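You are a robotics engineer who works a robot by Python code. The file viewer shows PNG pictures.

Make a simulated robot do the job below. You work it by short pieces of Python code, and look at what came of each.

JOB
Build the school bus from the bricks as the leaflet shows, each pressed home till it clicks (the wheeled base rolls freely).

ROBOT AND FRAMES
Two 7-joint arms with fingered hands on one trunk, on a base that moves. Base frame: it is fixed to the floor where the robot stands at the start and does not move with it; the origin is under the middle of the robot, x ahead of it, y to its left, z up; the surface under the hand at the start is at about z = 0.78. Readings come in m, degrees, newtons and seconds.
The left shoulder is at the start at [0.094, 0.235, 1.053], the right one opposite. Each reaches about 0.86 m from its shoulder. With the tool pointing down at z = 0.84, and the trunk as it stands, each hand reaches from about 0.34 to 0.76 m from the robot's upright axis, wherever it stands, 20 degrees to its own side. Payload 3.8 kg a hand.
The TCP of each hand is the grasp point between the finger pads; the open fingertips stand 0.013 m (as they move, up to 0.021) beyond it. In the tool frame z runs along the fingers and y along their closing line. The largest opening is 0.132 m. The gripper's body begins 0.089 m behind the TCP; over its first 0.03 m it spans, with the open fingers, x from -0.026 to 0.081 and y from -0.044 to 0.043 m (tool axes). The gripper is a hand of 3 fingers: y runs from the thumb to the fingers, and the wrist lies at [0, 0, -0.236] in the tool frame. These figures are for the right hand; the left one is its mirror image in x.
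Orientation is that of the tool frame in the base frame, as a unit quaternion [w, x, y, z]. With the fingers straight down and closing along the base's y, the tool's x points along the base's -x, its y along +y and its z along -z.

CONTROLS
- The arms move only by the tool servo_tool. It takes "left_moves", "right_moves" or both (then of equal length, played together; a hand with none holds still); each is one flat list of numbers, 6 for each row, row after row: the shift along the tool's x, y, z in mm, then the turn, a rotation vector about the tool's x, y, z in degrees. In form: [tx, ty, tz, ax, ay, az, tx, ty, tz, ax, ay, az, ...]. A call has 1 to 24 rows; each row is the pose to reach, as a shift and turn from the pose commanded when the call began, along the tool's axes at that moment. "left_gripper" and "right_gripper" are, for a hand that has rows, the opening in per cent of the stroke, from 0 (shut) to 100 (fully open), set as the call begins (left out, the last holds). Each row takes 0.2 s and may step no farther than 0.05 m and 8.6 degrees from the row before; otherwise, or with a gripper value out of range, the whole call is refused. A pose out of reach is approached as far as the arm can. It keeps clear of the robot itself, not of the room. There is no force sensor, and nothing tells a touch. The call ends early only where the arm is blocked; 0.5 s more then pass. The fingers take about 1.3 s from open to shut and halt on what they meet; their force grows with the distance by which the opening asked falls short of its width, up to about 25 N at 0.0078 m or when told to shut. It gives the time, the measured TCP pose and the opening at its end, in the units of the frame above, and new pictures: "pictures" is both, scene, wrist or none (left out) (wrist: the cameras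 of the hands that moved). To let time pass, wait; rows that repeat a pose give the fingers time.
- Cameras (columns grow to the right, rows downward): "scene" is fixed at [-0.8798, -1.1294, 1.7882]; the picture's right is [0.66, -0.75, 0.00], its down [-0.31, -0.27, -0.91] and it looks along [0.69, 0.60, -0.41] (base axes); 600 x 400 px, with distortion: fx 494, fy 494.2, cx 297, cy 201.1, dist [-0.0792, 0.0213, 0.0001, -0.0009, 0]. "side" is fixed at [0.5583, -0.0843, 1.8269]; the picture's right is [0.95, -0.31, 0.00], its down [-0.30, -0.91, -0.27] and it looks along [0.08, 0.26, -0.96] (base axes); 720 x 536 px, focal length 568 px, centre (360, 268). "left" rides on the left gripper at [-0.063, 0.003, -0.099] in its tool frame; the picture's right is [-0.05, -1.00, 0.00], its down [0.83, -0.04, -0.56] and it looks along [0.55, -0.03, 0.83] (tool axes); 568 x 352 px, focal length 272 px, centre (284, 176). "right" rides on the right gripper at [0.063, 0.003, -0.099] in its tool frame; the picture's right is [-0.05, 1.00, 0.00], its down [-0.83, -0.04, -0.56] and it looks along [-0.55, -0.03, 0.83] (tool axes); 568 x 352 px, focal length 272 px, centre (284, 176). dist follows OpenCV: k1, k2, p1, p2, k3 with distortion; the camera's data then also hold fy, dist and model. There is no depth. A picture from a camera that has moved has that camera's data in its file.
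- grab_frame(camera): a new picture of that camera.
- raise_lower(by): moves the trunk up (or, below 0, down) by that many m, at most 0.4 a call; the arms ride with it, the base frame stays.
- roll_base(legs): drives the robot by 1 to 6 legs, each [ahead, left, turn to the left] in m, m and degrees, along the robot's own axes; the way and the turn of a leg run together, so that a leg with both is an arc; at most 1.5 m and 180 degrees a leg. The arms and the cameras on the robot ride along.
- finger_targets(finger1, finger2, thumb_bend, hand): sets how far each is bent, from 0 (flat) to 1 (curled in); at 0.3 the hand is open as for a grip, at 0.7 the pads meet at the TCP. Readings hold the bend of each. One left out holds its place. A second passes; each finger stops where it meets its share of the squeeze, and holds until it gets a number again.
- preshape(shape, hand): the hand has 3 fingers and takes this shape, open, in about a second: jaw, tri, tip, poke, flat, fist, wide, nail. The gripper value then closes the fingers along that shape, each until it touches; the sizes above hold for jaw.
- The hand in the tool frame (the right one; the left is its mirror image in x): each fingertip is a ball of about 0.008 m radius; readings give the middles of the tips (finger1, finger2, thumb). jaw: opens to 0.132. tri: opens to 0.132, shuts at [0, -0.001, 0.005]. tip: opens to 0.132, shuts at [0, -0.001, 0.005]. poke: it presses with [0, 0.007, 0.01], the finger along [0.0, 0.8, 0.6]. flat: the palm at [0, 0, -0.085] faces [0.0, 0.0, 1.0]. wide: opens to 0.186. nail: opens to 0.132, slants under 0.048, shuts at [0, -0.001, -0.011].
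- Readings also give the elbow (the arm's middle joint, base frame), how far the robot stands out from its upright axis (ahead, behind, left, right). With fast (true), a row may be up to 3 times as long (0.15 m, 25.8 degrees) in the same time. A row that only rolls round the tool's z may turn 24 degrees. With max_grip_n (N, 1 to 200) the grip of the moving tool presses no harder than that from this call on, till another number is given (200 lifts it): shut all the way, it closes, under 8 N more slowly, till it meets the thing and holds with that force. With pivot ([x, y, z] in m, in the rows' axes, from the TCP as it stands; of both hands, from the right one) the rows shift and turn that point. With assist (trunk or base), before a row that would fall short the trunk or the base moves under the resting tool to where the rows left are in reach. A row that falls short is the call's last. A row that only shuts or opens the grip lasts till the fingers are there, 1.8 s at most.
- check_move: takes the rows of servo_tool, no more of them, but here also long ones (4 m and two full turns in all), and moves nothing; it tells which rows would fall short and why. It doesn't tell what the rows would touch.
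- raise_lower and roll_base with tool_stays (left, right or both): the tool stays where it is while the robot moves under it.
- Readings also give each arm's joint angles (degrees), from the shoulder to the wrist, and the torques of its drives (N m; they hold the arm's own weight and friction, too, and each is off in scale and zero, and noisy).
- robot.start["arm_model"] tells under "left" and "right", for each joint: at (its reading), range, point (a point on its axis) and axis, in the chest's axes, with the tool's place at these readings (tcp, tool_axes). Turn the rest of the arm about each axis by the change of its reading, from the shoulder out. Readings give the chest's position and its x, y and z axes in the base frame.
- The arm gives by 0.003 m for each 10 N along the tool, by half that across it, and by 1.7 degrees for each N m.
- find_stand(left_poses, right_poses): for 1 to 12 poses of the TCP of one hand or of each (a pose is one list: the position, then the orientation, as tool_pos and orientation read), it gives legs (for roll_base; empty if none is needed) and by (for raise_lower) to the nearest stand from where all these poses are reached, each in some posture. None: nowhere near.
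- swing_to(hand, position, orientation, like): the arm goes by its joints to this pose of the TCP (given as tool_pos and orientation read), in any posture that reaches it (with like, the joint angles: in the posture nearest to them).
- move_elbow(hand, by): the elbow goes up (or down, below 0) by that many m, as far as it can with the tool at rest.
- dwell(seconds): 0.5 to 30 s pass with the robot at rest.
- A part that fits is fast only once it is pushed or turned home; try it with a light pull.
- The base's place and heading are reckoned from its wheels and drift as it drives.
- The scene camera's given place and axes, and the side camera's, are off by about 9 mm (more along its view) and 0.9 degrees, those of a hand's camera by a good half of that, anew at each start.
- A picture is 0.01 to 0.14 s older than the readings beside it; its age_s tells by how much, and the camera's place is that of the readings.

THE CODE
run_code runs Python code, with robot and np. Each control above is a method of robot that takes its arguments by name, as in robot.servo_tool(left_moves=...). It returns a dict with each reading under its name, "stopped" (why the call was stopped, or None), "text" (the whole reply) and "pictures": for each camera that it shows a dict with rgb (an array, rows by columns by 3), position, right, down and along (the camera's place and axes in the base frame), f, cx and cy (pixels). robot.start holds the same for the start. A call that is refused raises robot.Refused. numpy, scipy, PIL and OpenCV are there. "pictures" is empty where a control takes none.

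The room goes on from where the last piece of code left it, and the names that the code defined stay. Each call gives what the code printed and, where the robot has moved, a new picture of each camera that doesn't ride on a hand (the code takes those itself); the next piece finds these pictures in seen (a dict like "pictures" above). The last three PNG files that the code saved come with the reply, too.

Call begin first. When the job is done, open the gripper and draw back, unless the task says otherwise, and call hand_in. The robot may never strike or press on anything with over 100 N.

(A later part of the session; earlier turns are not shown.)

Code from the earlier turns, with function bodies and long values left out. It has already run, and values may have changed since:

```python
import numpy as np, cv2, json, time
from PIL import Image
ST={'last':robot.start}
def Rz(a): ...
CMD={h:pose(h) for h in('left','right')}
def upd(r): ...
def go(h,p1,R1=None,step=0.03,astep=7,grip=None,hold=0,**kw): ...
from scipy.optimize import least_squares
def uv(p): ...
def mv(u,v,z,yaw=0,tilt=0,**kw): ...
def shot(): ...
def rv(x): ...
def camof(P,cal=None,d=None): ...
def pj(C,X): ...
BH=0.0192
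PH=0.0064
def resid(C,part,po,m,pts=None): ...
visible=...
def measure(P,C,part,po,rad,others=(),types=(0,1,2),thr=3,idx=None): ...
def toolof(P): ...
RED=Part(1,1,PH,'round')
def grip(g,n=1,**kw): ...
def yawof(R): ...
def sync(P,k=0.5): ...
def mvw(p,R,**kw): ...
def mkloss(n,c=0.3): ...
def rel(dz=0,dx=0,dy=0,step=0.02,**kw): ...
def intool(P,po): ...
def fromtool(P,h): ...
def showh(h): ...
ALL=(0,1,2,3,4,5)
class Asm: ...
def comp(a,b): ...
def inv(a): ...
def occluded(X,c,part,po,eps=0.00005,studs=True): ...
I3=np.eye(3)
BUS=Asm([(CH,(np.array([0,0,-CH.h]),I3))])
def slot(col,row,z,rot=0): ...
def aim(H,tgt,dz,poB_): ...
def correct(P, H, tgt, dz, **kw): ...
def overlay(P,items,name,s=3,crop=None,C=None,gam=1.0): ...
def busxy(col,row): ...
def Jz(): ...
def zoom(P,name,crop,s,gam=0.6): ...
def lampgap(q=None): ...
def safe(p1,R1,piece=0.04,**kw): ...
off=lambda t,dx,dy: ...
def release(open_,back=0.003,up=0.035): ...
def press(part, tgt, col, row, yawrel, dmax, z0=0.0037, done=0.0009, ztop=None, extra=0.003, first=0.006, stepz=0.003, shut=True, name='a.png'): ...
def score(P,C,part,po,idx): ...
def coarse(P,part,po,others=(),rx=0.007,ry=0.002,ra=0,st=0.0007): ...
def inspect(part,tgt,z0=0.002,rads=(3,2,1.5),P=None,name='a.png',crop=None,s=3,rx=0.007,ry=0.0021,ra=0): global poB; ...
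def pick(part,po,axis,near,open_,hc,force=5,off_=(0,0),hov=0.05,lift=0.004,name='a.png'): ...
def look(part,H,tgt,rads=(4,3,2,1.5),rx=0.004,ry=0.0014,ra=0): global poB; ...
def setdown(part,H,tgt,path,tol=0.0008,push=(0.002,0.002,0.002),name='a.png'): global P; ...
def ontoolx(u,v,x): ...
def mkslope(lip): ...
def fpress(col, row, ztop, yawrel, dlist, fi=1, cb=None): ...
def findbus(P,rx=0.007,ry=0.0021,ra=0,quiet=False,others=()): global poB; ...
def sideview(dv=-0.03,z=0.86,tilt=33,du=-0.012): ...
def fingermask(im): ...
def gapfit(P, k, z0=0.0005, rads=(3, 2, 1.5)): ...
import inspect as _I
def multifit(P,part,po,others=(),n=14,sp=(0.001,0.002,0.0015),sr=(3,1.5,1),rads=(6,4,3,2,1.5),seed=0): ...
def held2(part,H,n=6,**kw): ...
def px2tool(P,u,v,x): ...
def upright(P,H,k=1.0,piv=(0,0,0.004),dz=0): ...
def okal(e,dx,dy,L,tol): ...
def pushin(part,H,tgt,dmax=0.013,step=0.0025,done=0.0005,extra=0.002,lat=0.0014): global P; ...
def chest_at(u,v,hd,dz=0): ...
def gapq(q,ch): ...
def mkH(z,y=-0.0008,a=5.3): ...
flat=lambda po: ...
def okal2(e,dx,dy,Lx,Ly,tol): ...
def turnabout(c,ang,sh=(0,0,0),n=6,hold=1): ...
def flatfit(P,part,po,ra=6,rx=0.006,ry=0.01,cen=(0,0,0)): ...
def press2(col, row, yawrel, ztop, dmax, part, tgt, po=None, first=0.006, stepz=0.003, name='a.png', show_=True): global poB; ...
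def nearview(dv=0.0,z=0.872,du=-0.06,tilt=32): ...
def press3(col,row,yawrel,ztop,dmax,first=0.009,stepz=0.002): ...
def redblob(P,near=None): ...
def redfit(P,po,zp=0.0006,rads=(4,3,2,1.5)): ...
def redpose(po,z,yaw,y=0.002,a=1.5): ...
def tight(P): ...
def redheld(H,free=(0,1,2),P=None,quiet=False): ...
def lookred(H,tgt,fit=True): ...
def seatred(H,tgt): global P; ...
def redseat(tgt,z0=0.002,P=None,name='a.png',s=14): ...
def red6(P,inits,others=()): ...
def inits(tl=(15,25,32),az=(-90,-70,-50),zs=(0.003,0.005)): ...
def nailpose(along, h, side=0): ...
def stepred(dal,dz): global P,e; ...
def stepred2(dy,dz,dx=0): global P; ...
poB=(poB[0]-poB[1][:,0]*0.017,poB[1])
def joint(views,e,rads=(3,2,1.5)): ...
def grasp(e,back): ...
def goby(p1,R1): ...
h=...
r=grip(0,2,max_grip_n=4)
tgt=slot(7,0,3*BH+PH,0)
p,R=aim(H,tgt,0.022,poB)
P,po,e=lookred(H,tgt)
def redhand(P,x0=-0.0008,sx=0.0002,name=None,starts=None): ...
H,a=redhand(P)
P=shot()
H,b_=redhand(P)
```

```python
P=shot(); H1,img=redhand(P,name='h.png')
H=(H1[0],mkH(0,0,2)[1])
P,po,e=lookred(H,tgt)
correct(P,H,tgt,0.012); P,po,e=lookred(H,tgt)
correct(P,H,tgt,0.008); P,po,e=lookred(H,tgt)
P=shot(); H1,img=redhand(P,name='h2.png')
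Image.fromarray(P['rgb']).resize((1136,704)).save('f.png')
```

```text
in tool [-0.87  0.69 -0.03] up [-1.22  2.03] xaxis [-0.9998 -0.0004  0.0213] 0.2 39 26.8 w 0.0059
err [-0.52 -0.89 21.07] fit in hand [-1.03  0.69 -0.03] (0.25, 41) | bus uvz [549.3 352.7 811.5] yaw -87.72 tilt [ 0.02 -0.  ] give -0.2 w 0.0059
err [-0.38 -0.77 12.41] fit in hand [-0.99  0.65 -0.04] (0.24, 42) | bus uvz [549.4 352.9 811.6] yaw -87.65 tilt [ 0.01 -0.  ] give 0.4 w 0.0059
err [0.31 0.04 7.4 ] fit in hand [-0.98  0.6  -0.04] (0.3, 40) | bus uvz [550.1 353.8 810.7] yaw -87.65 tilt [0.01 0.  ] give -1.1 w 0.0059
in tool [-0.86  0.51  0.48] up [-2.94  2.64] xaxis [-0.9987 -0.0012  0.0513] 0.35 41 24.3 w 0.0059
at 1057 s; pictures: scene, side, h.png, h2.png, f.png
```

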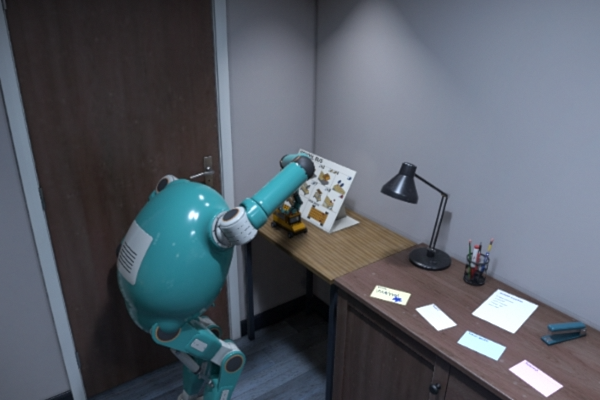

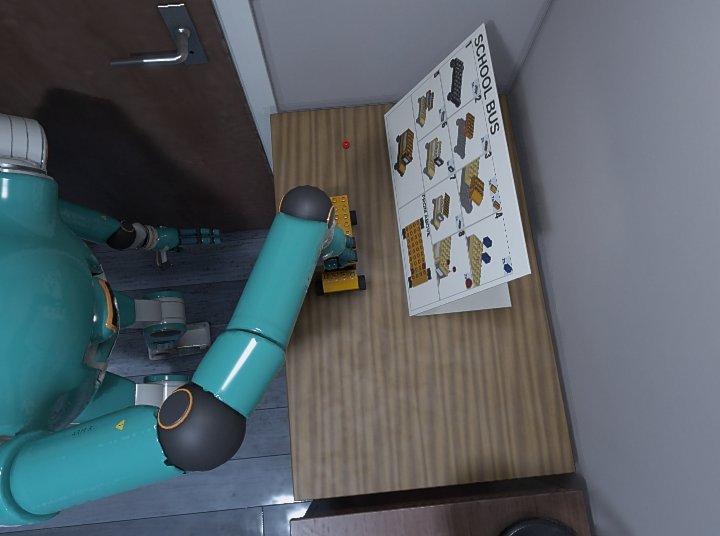

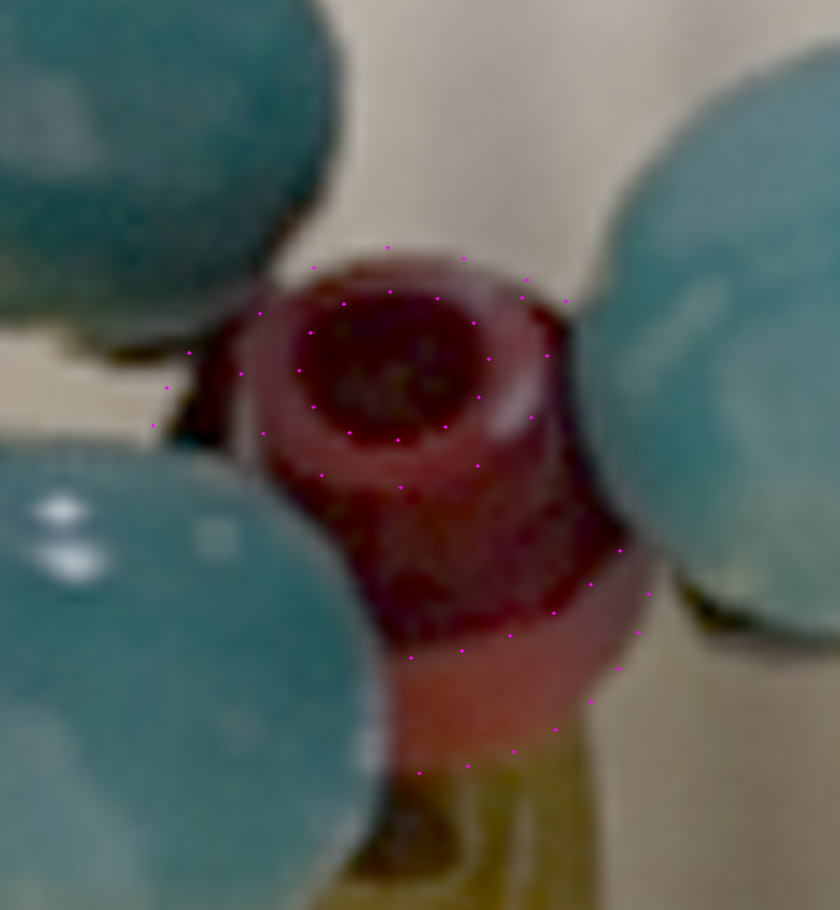

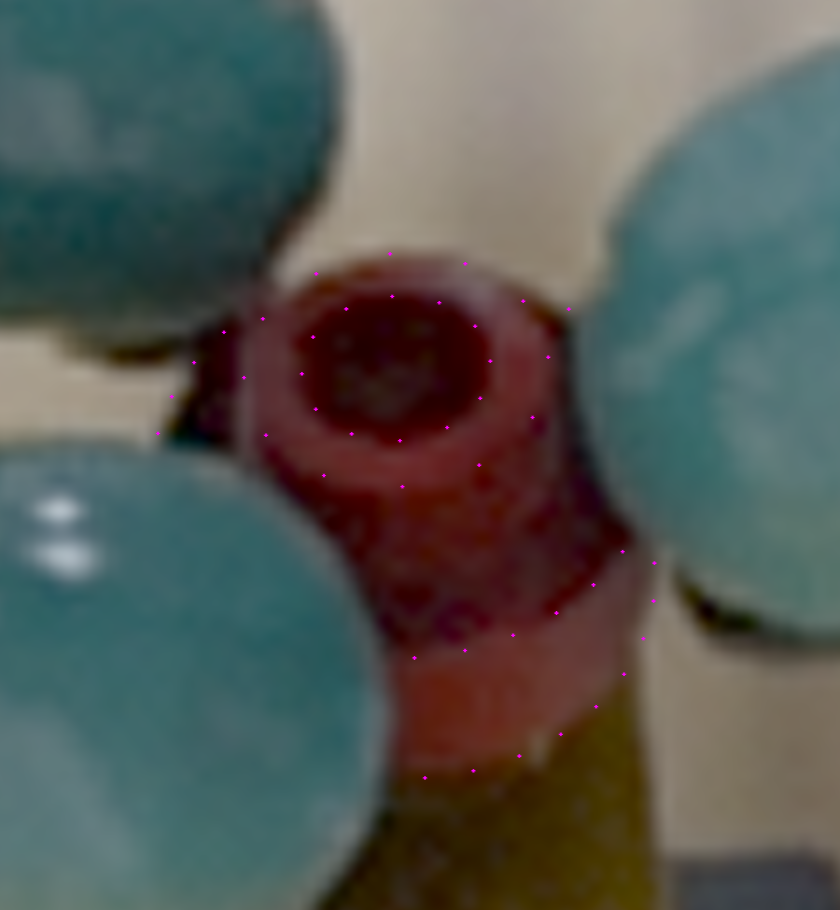

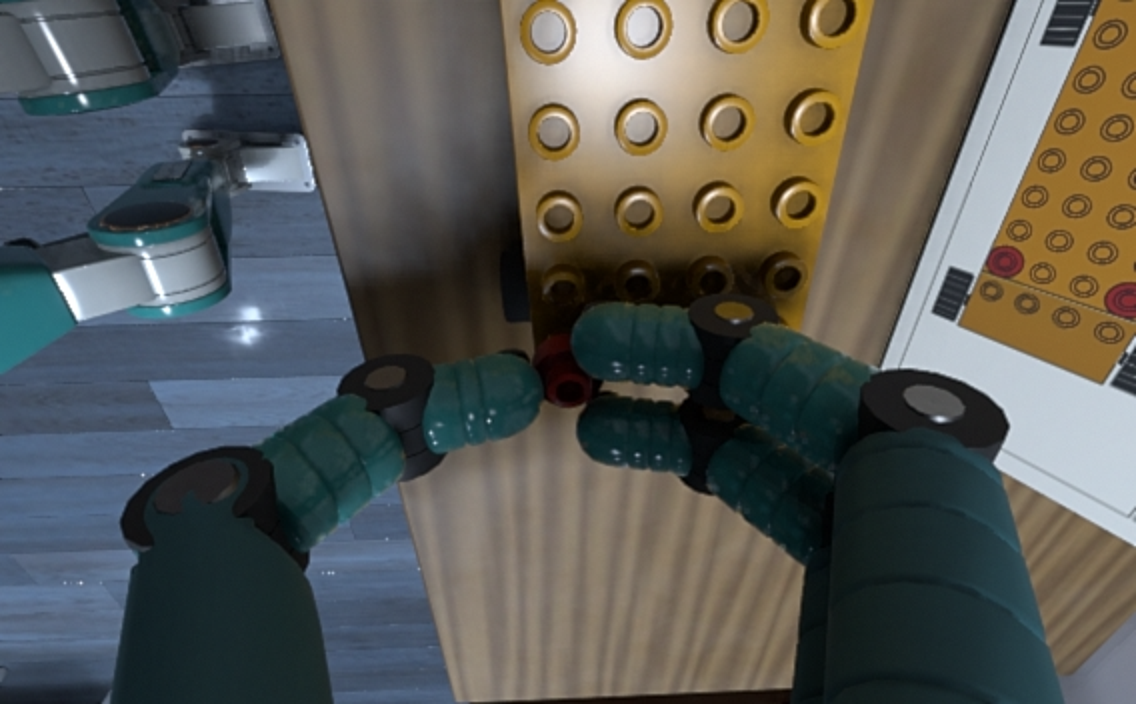

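```python
H=(np.array([-0.0009,0.0006,0.0001]),mkH(0,0,2)[1])
P,po,e=seatred(H,tgt)
P,x=redseat(tgt,P=shot())
H1,img=redhand(shot(),name='h.png')
```

```text
err [0.17 0.08 5.26] fit in hand [-1.02  0.66  0.1 ] (0.3, 42) | bus uvz [550.1 353.4 812.2] yaw -87.76 tilt [-0. -0.] give 0.1 w 0.0059
err [0.24 0.12 4.45] fit in hand [-1.09  0.53  0.1 ] (0.29, 43) | bus uvz [550.6 353.  811.7] yaw -87.77 tilt [-0.  0.] give 0.1 w 0.0059
err [-0.61  0.64  3.42] fit in hand [-0.65  0.64  0.11] (0.39, 43) | bus uvz [549.9 354.  812.5] yaw -87.71 tilt [-0.01  0.  ] give 1.1 w 0.0059
err [-0.76  1.19  3.21] fit in hand [-0.6   0.44  0.1 ] (0.45, 40) | bus uvz [549.5 353.2 811.8] yaw -87.67 tilt [0. 0.] give 1.5 w 0.0055
err [-0.72  1.35  2.72] fit in hand [-0.98  0.24  0.09] (0.46, 41) | bus uvz [549.6 353.2 811.8] yaw -87.69 tilt [0. 0.] give 2.4 w 0.0059
err [-0.79  1.17  1.78] fit in hand [-1.36  0.39  0.09] (0.43, 42) | bus uvz [550.6 352.1 812. ] yaw -87.62 tilt [-0. -0.] give 2.9 w 0.0066
lamp gap 2.28 tilt [-7.  -3.8] 0.42 40 bus uvz [550.6 352.1 811.9] yaw -87.62 tilt [-0. -0.]
in tool [-0.85  0.45 -0.96] up [2.69 4.5 ] xaxis [-0.9989  0.0018 -0.047 ] 0.34 42 22.7 w 0.0066
at 1061 s; pictures: scene, side, a.png, h.png
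```

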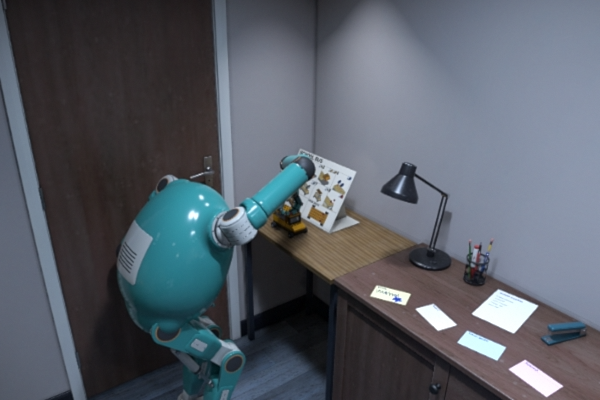

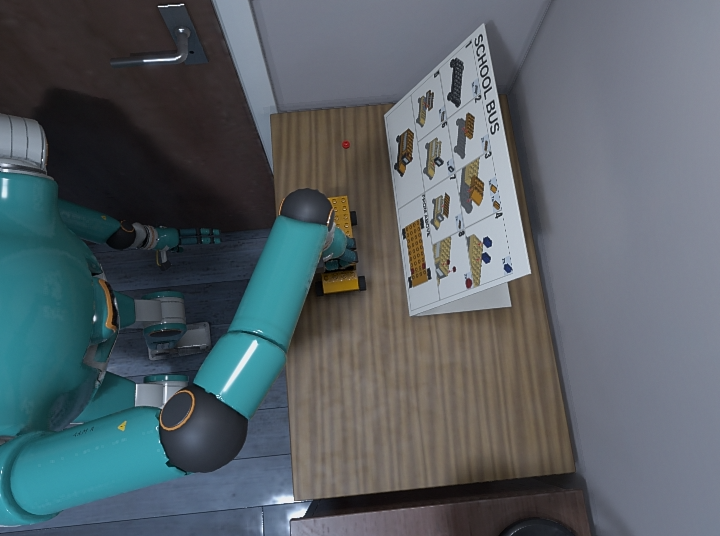

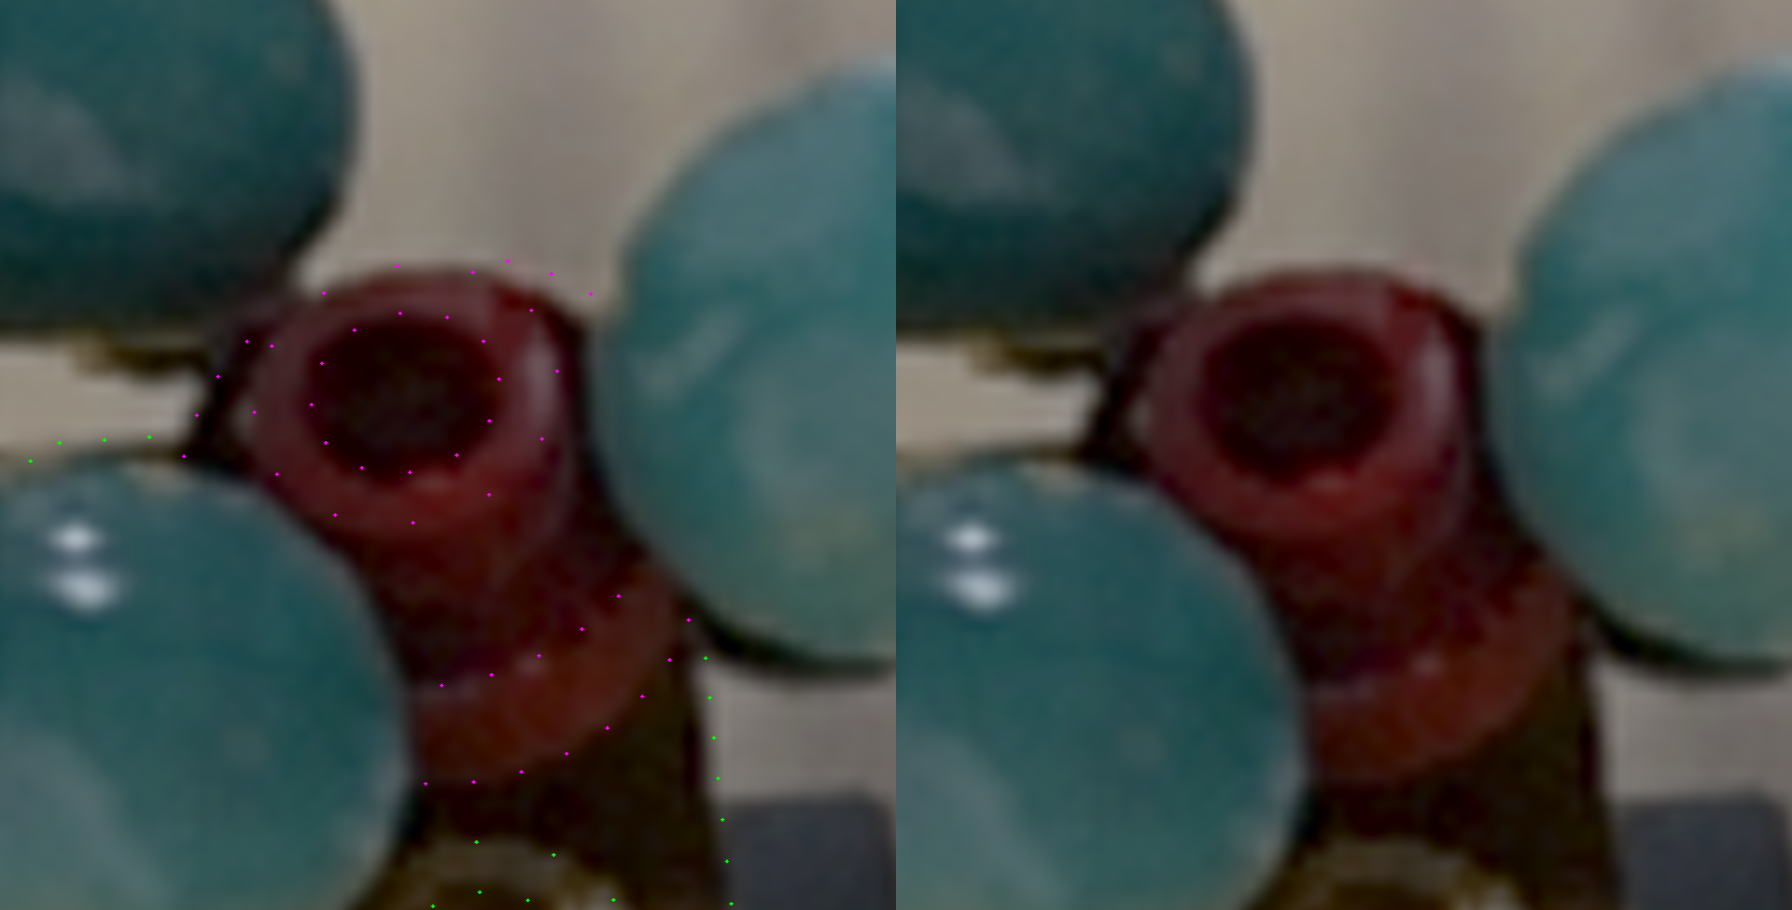

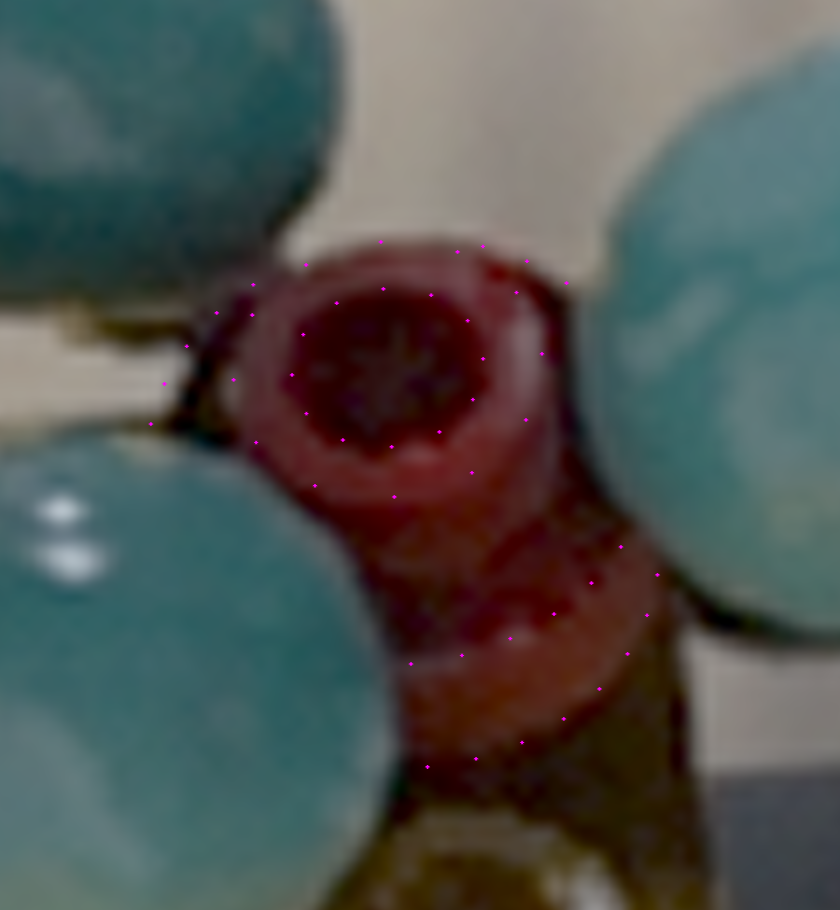

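```python
for k in range(3):
    P=shot(); findbus(P,0.003,0.0014,others=[(RED,comp(poB,(tgt[0]+[0,0,0.002],I3)))])
    p,e=red6(P,inits((1,6),(0,90,180,270),(0.001,0.003)))
a=overlay(P,[(RED,p),(BUS,poB)],None,6,(230,90,420,240),gam=0.6); Image.fromarray(a).save('a.png')
```

```text
bus uvz [550.6 352.1 812. ] yaw -87.63 tilt [-0. -0.] (0.33, 379)
rel [-0.33  0.72  2.19] up [-0.055  0.055  0.997] tilt 4.4 (0.24, 42) 24.0
bus uvz [550.6 352.1 812. ] yaw -87.62 tilt [-0. -0.] (0.33, 378)
rel [-0.22  0.74  1.97] up [-0.044  0.051  0.998] tilt 3.9 (0.34, 42) 21.6
bus uvz [550.6 352.1 812. ] yaw -87.62 tilt [-0. -0.] (0.31, 375)
rel [-0.34  0.72  2.2 ] up [-0.053  0.052  0.997] tilt 4.3 (0.24, 42) 21.7
at 1061 s; pictures: a.png
```

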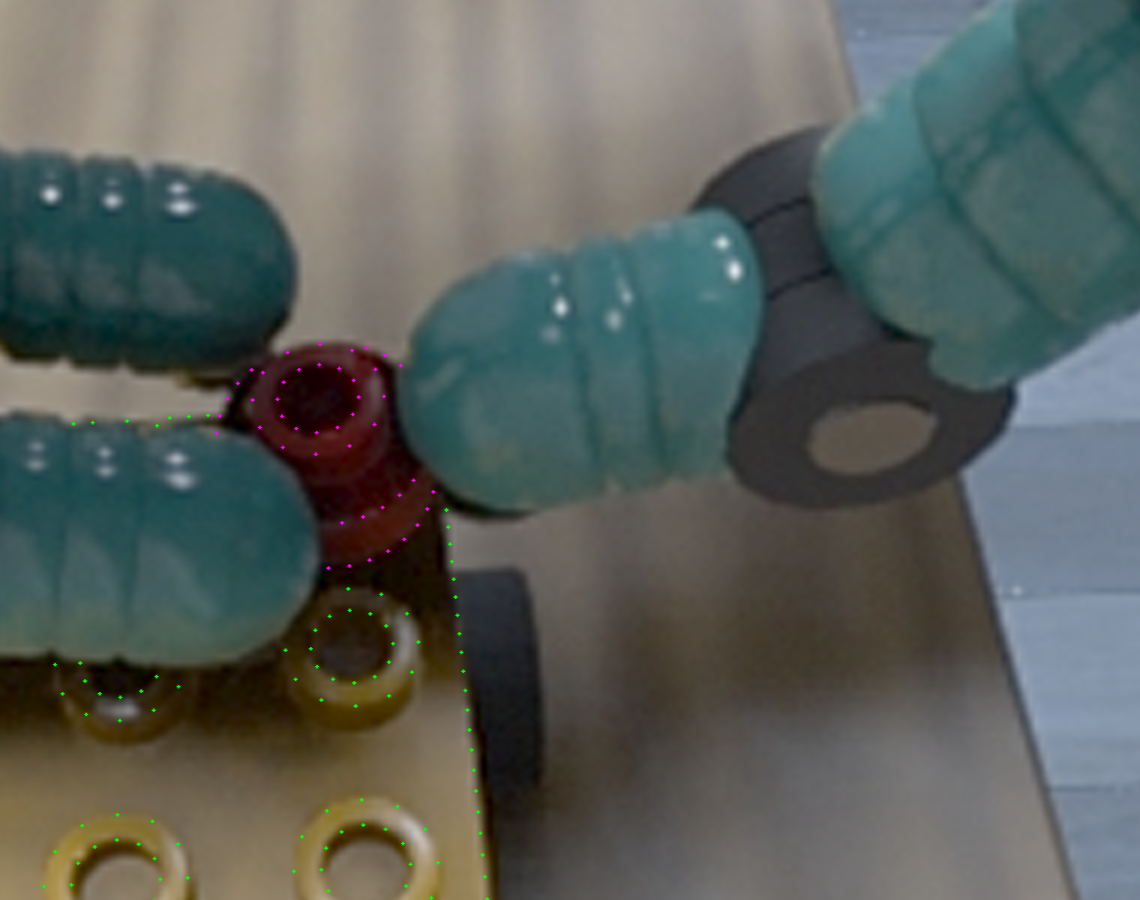

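```python
def busrel(dx,dy,dz,**kw):
    d=Rz(yawof(poB[1]))@np.array([dx,dy,dz]); return rel(d[2],d[0],d[1],**kw)
def st6(name=None):
    global P
    P=shot(); findbus(P,0.003,0.0014,others=[(RED,comp(poB,(tgt[0]+[0,0,0.002],I3)))])
    p,e=red6(P,inits((1,6),(0,90,180,270),(0.0005,0.0025)))
    print('   give %.1f'%((toolof(P)[0][2]-CMD['right'][0][2])*1000),'tcp over roof %.1f'%((toolof(P)[0][2]-0.8754)*1000),ST['last']['right_width'],np.array(ST['last']['right_fingertips']).ravel())
    if name:
        u_,v_=pj(camof(P),p[0][None])[0].astype(int); cr=(max(0,u_-45),max(0,v_-50),u_+45,v_+35)
        Image.fromarray(np.hstack([overlay(P,[(RED,p),(BUS,poB)],None,10,cr,gam=0.6),overlay(P,[],None,10,cr,gam=0.6)])).save(name)
    return p,e
busrel(0,-0.0008,-0.0005,hold=2); p,e=st6()
busrel(0,0,-0.001,hold=2); p,e=st6('a.png')
```

```text
bus uvz [550.6 352.  811.9] yaw -87.65 tilt [-0.  0.] (0.3, 376)
rel [-0.07  0.77  1.75] up [-0.065  0.054  0.996] tilt 4.8 (0.36, 42) 21.2
   give 3.2 tcp over roof 2.2 0.0067 [ 0.0127  0.0104 -0.0111 -0.0121  0.0096 -0.012  -0.0004 -0.013  -0.012 ]
bus uvz [549.9 352.8 811.1] yaw -87.71 tilt [0.01 0.  ] (0.3, 373)
rel [-0.14  0.65  1.75] up [-0.069  0.087  0.994] tilt 6.4 (0.3, 44) 22.8
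   give 3.1 tcp over roof 1.1 0.0067 [ 0.0127  0.0104 -0.0111 -0.0121  0.0096 -0.012  -0.0004 -0.013  -0.012 ]
at 1062 s; pictures: scene, side, a.png
```

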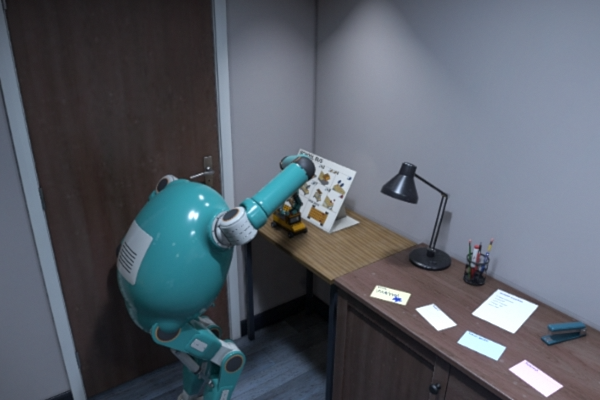

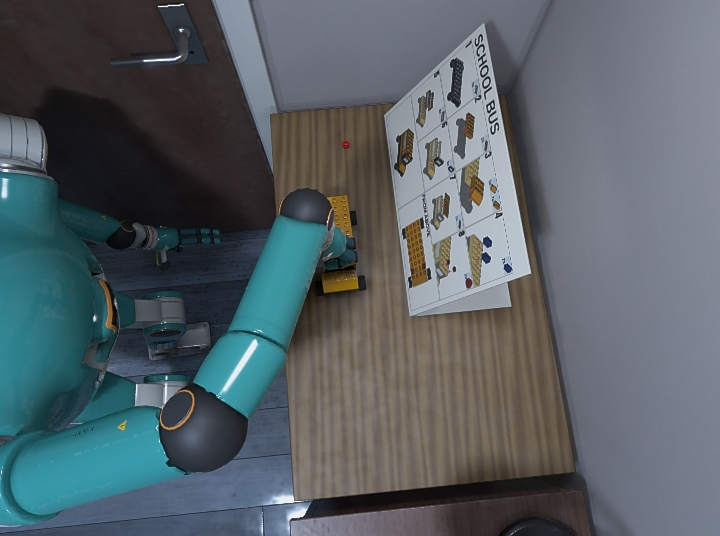

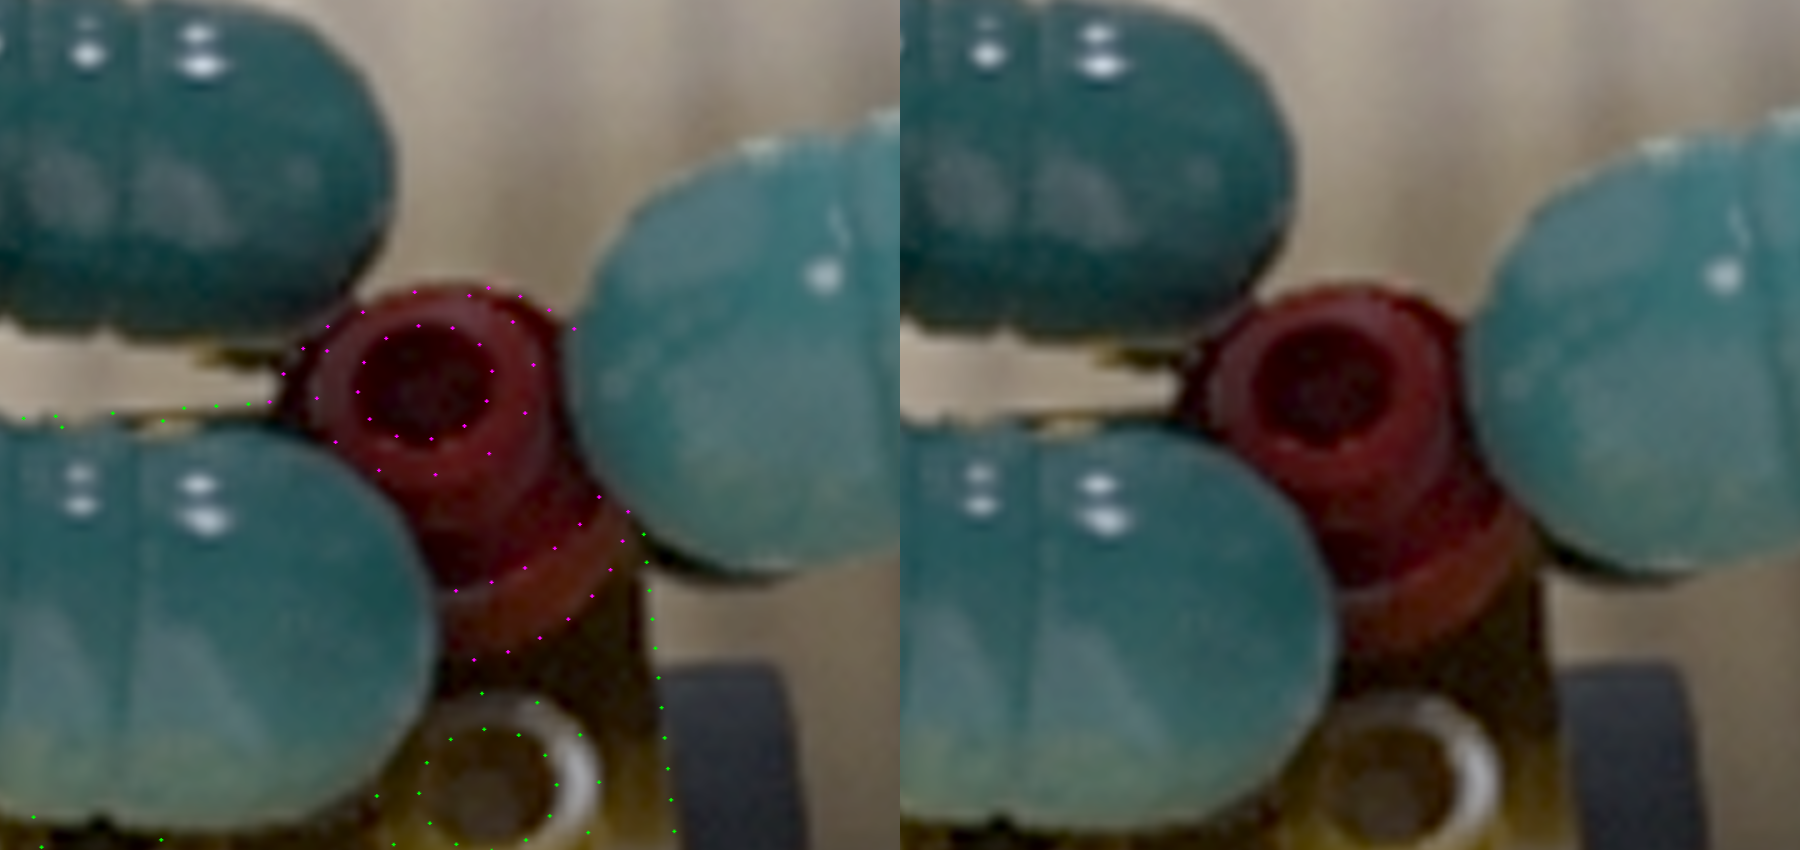

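```python
r=grip(10,2); p,e=st6()
rel(0.003,step=0.001,hold=1); p,e=st6()
rel(0.012,step=0.004,hold=1); p,e=st6('a.png')
```

```text
bus uvz [550.  353.4 812. ] yaw -87.70 tilt [ 0. -0.] (0.3, 374)
rel [0.87 0.11 0.89] up [-0.285  0.154  0.946] tilt 18.9 (0.34, 56) 27.9
   give 1.3 tcp over roof -0.6 0.0119 [ 0.0119  0.0113 -0.0124 -0.0125  0.0129 -0.0124  0.0007 -0.016  -0.0119]
bus uvz [549.8 353.1 811.6] yaw -87.77 tilt [0.   0.01] (0.29, 370)
rel [0.2  0.27 1.8 ] up [-0.314  0.129  0.941] tilt 19.9 (0.36, 67) 29.3
   give 0.8 tcp over roof 1.9 0.0129 [ 0.0121  0.0148 -0.0098 -0.0125  0.0129 -0.0124  0.0007 -0.016  -0.0119]
bus uvz [549.2 353.5 811.8] yaw -87.80 tilt [0.01 0.  ] (0.29, 390)
rel [-0.05  0.49  1.95] up [-0.318  0.111  0.942] tilt 19.7 (0.33, 61) 27.8
   give -0.3 tcp over roof 12.8 0.0131 [ 0.0116  0.014  -0.0115 -0.0117  0.0144 -0.0116  0.0007 -0.016  -0.0119]
at 1066 s; pictures: scene, side, a.png
```

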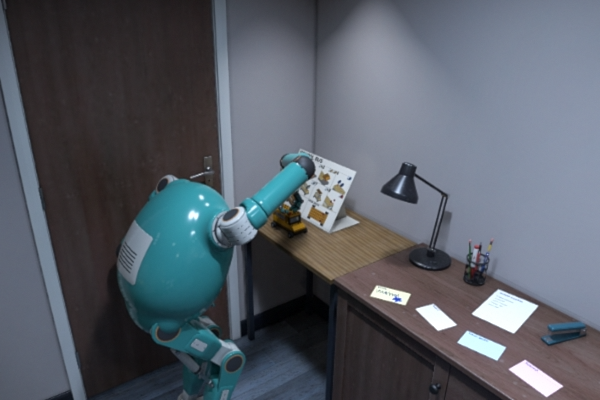

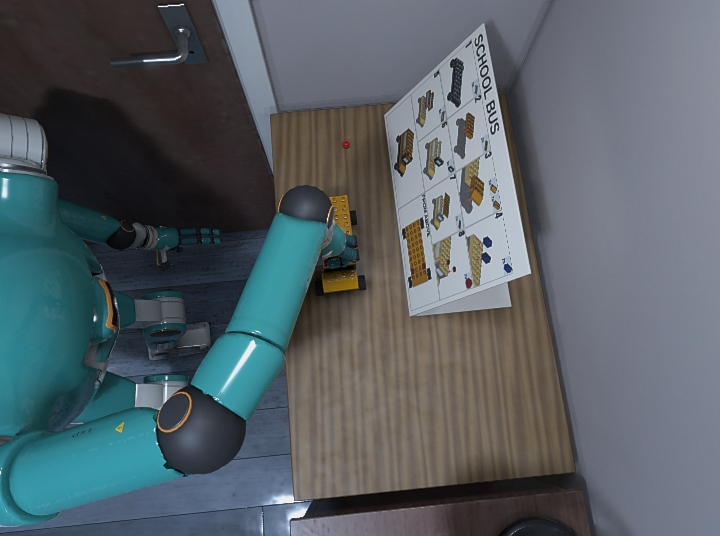

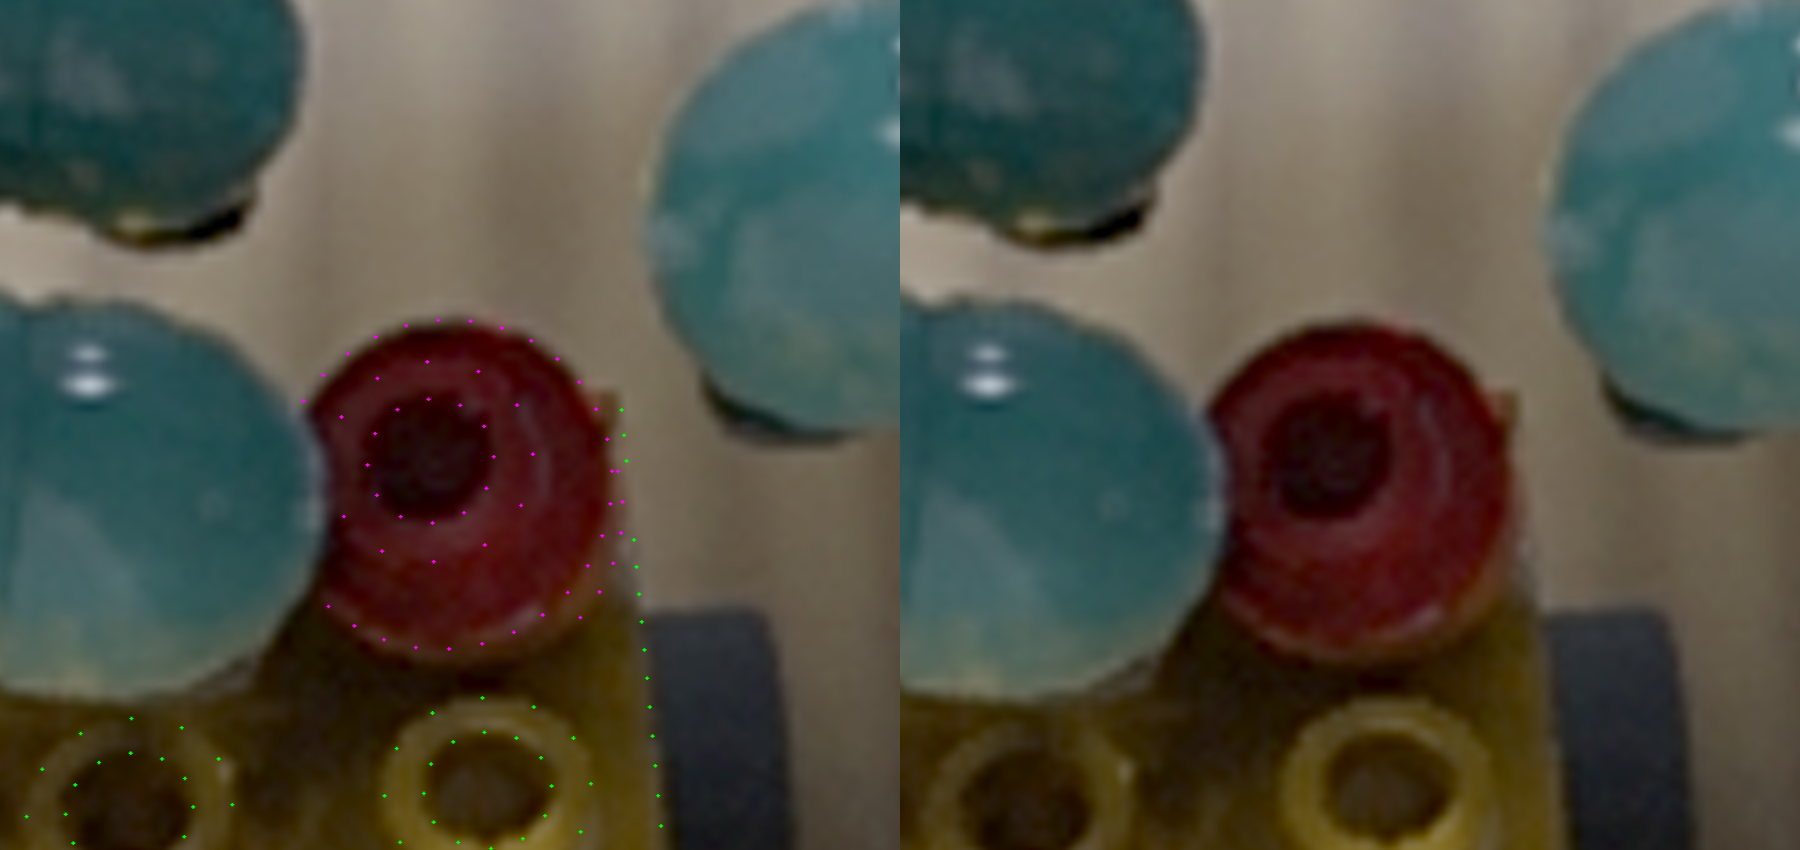

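```python
V=[(P,poB)]; e0=e
rel(0.045,step=0.015)
r=upd(robot.preshape(shape='jaw',hand='right'))
c=uv(comp(poB,tgt)[0]); print(c)
mv(c[0],c[1],0.945,-30,0,astep=8); mv(c[0],c[1],0.945,27,0,astep=8)
mv(c[0]-0.015,c[1]-0.005,0.905,27,0,hold=2)
P=shot(); findbus(P,0.007,0.0021,1)
p,e=red6(P,[comp(poB,(tgt[0]+e0[0]+[0,0,dz],e0[1])) for dz in (0,0.001,0.002)])
V.append((P,poB)); e1=joint(V,e)
u_,v_=pj(camof(P),p[0][None])[0].astype(int); cr=(max(0,u_-45),max(0,v_-50),u_+45,v_+35)
Image.fromarray(np.hstack([overlay(P,[(RED,comp(poB,(tgt[0]+e1[0],e1[1]))),(BUS,poB)],None,10,cr,gam=0.6),overlay(P,[],None,10,cr,gam=0.6)])).save('a.png')
Image.fromarray(P['rgb']).resize((1136,704)).save('f.png'); print(lampgap())
```

```text
[0.5267 0.3126 0.8758]
bus uvz [549.9 353.5 812.6] yaw -87.66 tilt [ 0.11 -0.04] (0.22, 1989)
rel [-0.88  1.56  1.29] up [-0.353  0.164  0.921] tilt 22.9 (0.22, 64) 30.6
joint [-1.16  2.01  0.82] [-0.338  0.159  0.928] tilt 21.9 [(0.71, 29), (0.25, 62)]
0.189
at 1073 s; pictures: scene, side, a.png, f.png
```

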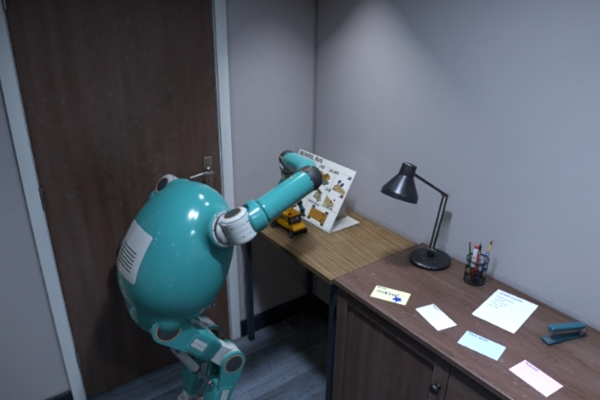

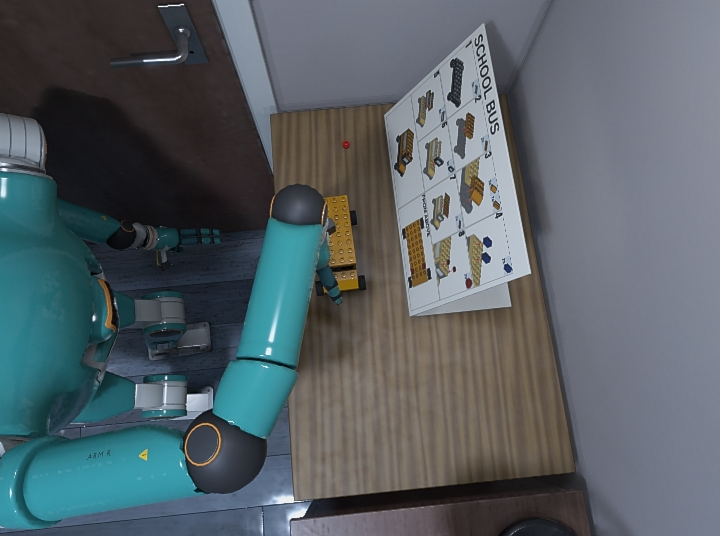

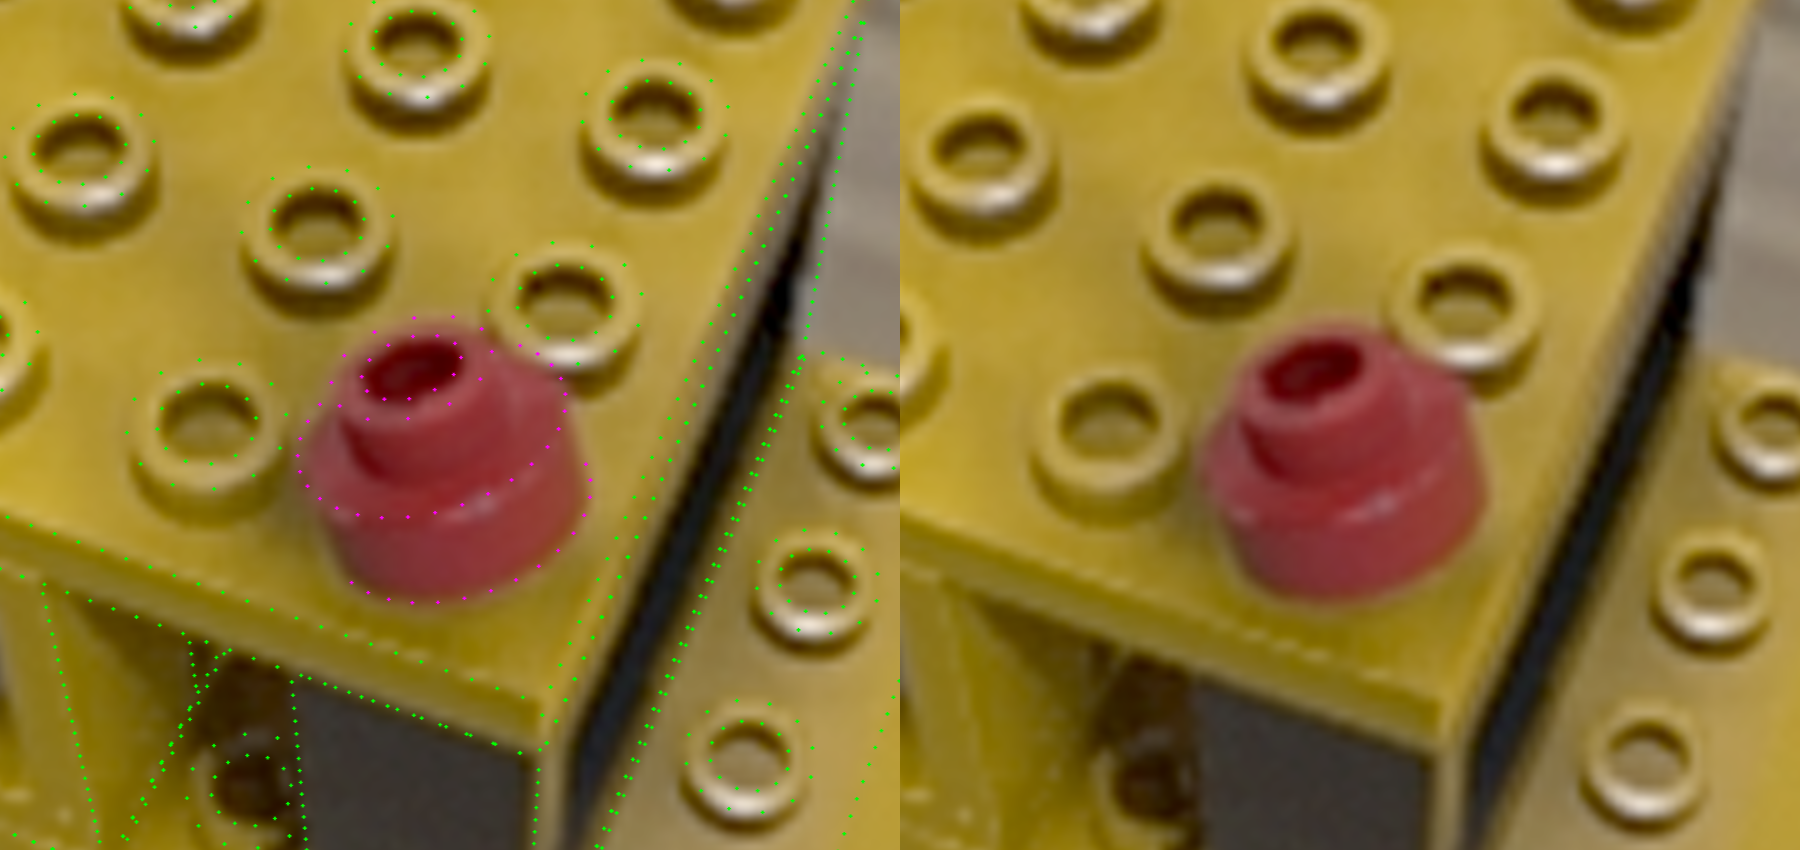

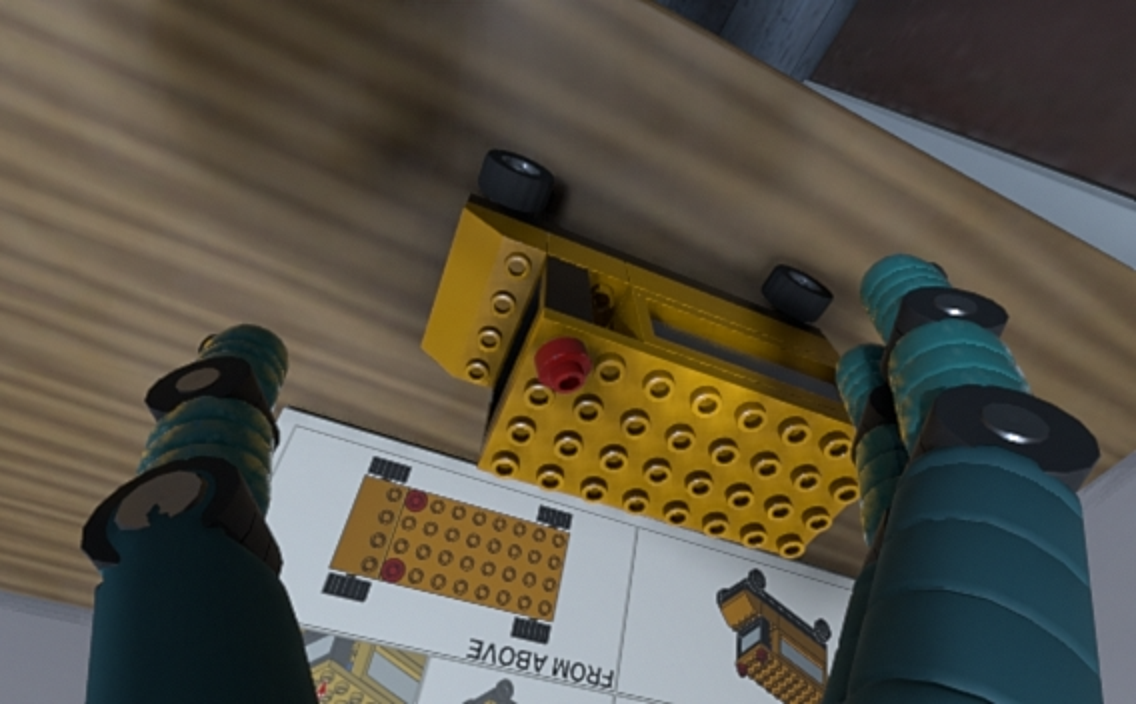

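```python
mv(c[0]-0.03,c[1]-0.005,0.915,0,0); mv(c[0]-0.035,c[1]+0.0,0.885,0,32,hold=2)
P=shot(); findbus(P,0.007,0.0021,1); V.append((P,poB))
for z in (0.002,0.003,0.004):
    e1=joint(V,(np.array([-0.0008,0.0006,z]),e[1]))
u_,v_=pj(camof(P),comp(poB,tgt)[0][None])[0].astype(int); cr=(max(0,u_-45),max(0,v_-50),u_+45,v_+35)
Image.fromarray(np.hstack([overlay(P,[(RED,comp(poB,(tgt[0]+e1[0],e1[1]))),(BUS,poB)],None,10,cr,gam=0.6),overlay(P,[],None,10,cr,gam=0.6)])).save('a.png')
mv(c[0]-0.03,c[1],0.93,0,15); mv(c[0]-0.01,c[1],0.94,27,0)
ims=[]
for sh in ('tri','tip','nail','jaw'):
    upd(robot.preshape(shape=sh,hand='right'))
    for f in (5,25):
        r=grip(0,6,max_grip_n=f); print(sh,f,r['right_width'],r['right_bend'],r['right_fingertips'])
    P=shot(); ims.append(P['rgb'][110:260,200:380])
Image.fromarray(np.hstack(ims)).resize((1800,375),Image.LANCZOS).save('b.png')
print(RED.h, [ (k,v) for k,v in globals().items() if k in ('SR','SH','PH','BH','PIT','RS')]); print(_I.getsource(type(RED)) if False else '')
```

```text
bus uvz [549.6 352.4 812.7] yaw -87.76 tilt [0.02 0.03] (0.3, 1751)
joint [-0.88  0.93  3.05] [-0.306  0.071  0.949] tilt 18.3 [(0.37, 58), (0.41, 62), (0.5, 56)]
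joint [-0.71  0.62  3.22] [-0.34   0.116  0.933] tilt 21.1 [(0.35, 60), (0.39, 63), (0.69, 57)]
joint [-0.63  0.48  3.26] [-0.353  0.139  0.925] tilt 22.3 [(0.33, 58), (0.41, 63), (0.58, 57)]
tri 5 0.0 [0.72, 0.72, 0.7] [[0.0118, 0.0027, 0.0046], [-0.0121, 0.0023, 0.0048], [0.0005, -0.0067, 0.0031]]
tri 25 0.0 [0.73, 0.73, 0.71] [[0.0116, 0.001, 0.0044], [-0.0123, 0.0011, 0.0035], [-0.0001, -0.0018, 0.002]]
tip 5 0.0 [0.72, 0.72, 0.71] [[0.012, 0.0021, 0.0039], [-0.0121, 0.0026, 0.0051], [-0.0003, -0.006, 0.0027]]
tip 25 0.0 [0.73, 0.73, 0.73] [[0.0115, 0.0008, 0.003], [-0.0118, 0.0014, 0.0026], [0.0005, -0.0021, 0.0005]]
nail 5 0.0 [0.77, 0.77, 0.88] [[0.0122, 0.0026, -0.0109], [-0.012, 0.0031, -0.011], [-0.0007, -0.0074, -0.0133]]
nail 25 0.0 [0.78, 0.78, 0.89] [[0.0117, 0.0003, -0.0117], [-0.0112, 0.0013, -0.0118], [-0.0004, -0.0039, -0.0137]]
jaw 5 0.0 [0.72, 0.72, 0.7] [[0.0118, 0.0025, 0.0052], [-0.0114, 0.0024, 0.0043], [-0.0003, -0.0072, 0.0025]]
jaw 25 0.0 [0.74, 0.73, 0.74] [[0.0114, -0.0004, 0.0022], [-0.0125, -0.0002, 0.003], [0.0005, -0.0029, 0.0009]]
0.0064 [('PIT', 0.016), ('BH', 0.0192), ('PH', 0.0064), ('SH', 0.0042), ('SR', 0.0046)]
at 1115 s; pictures: scene, side, a.png, b.png
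```

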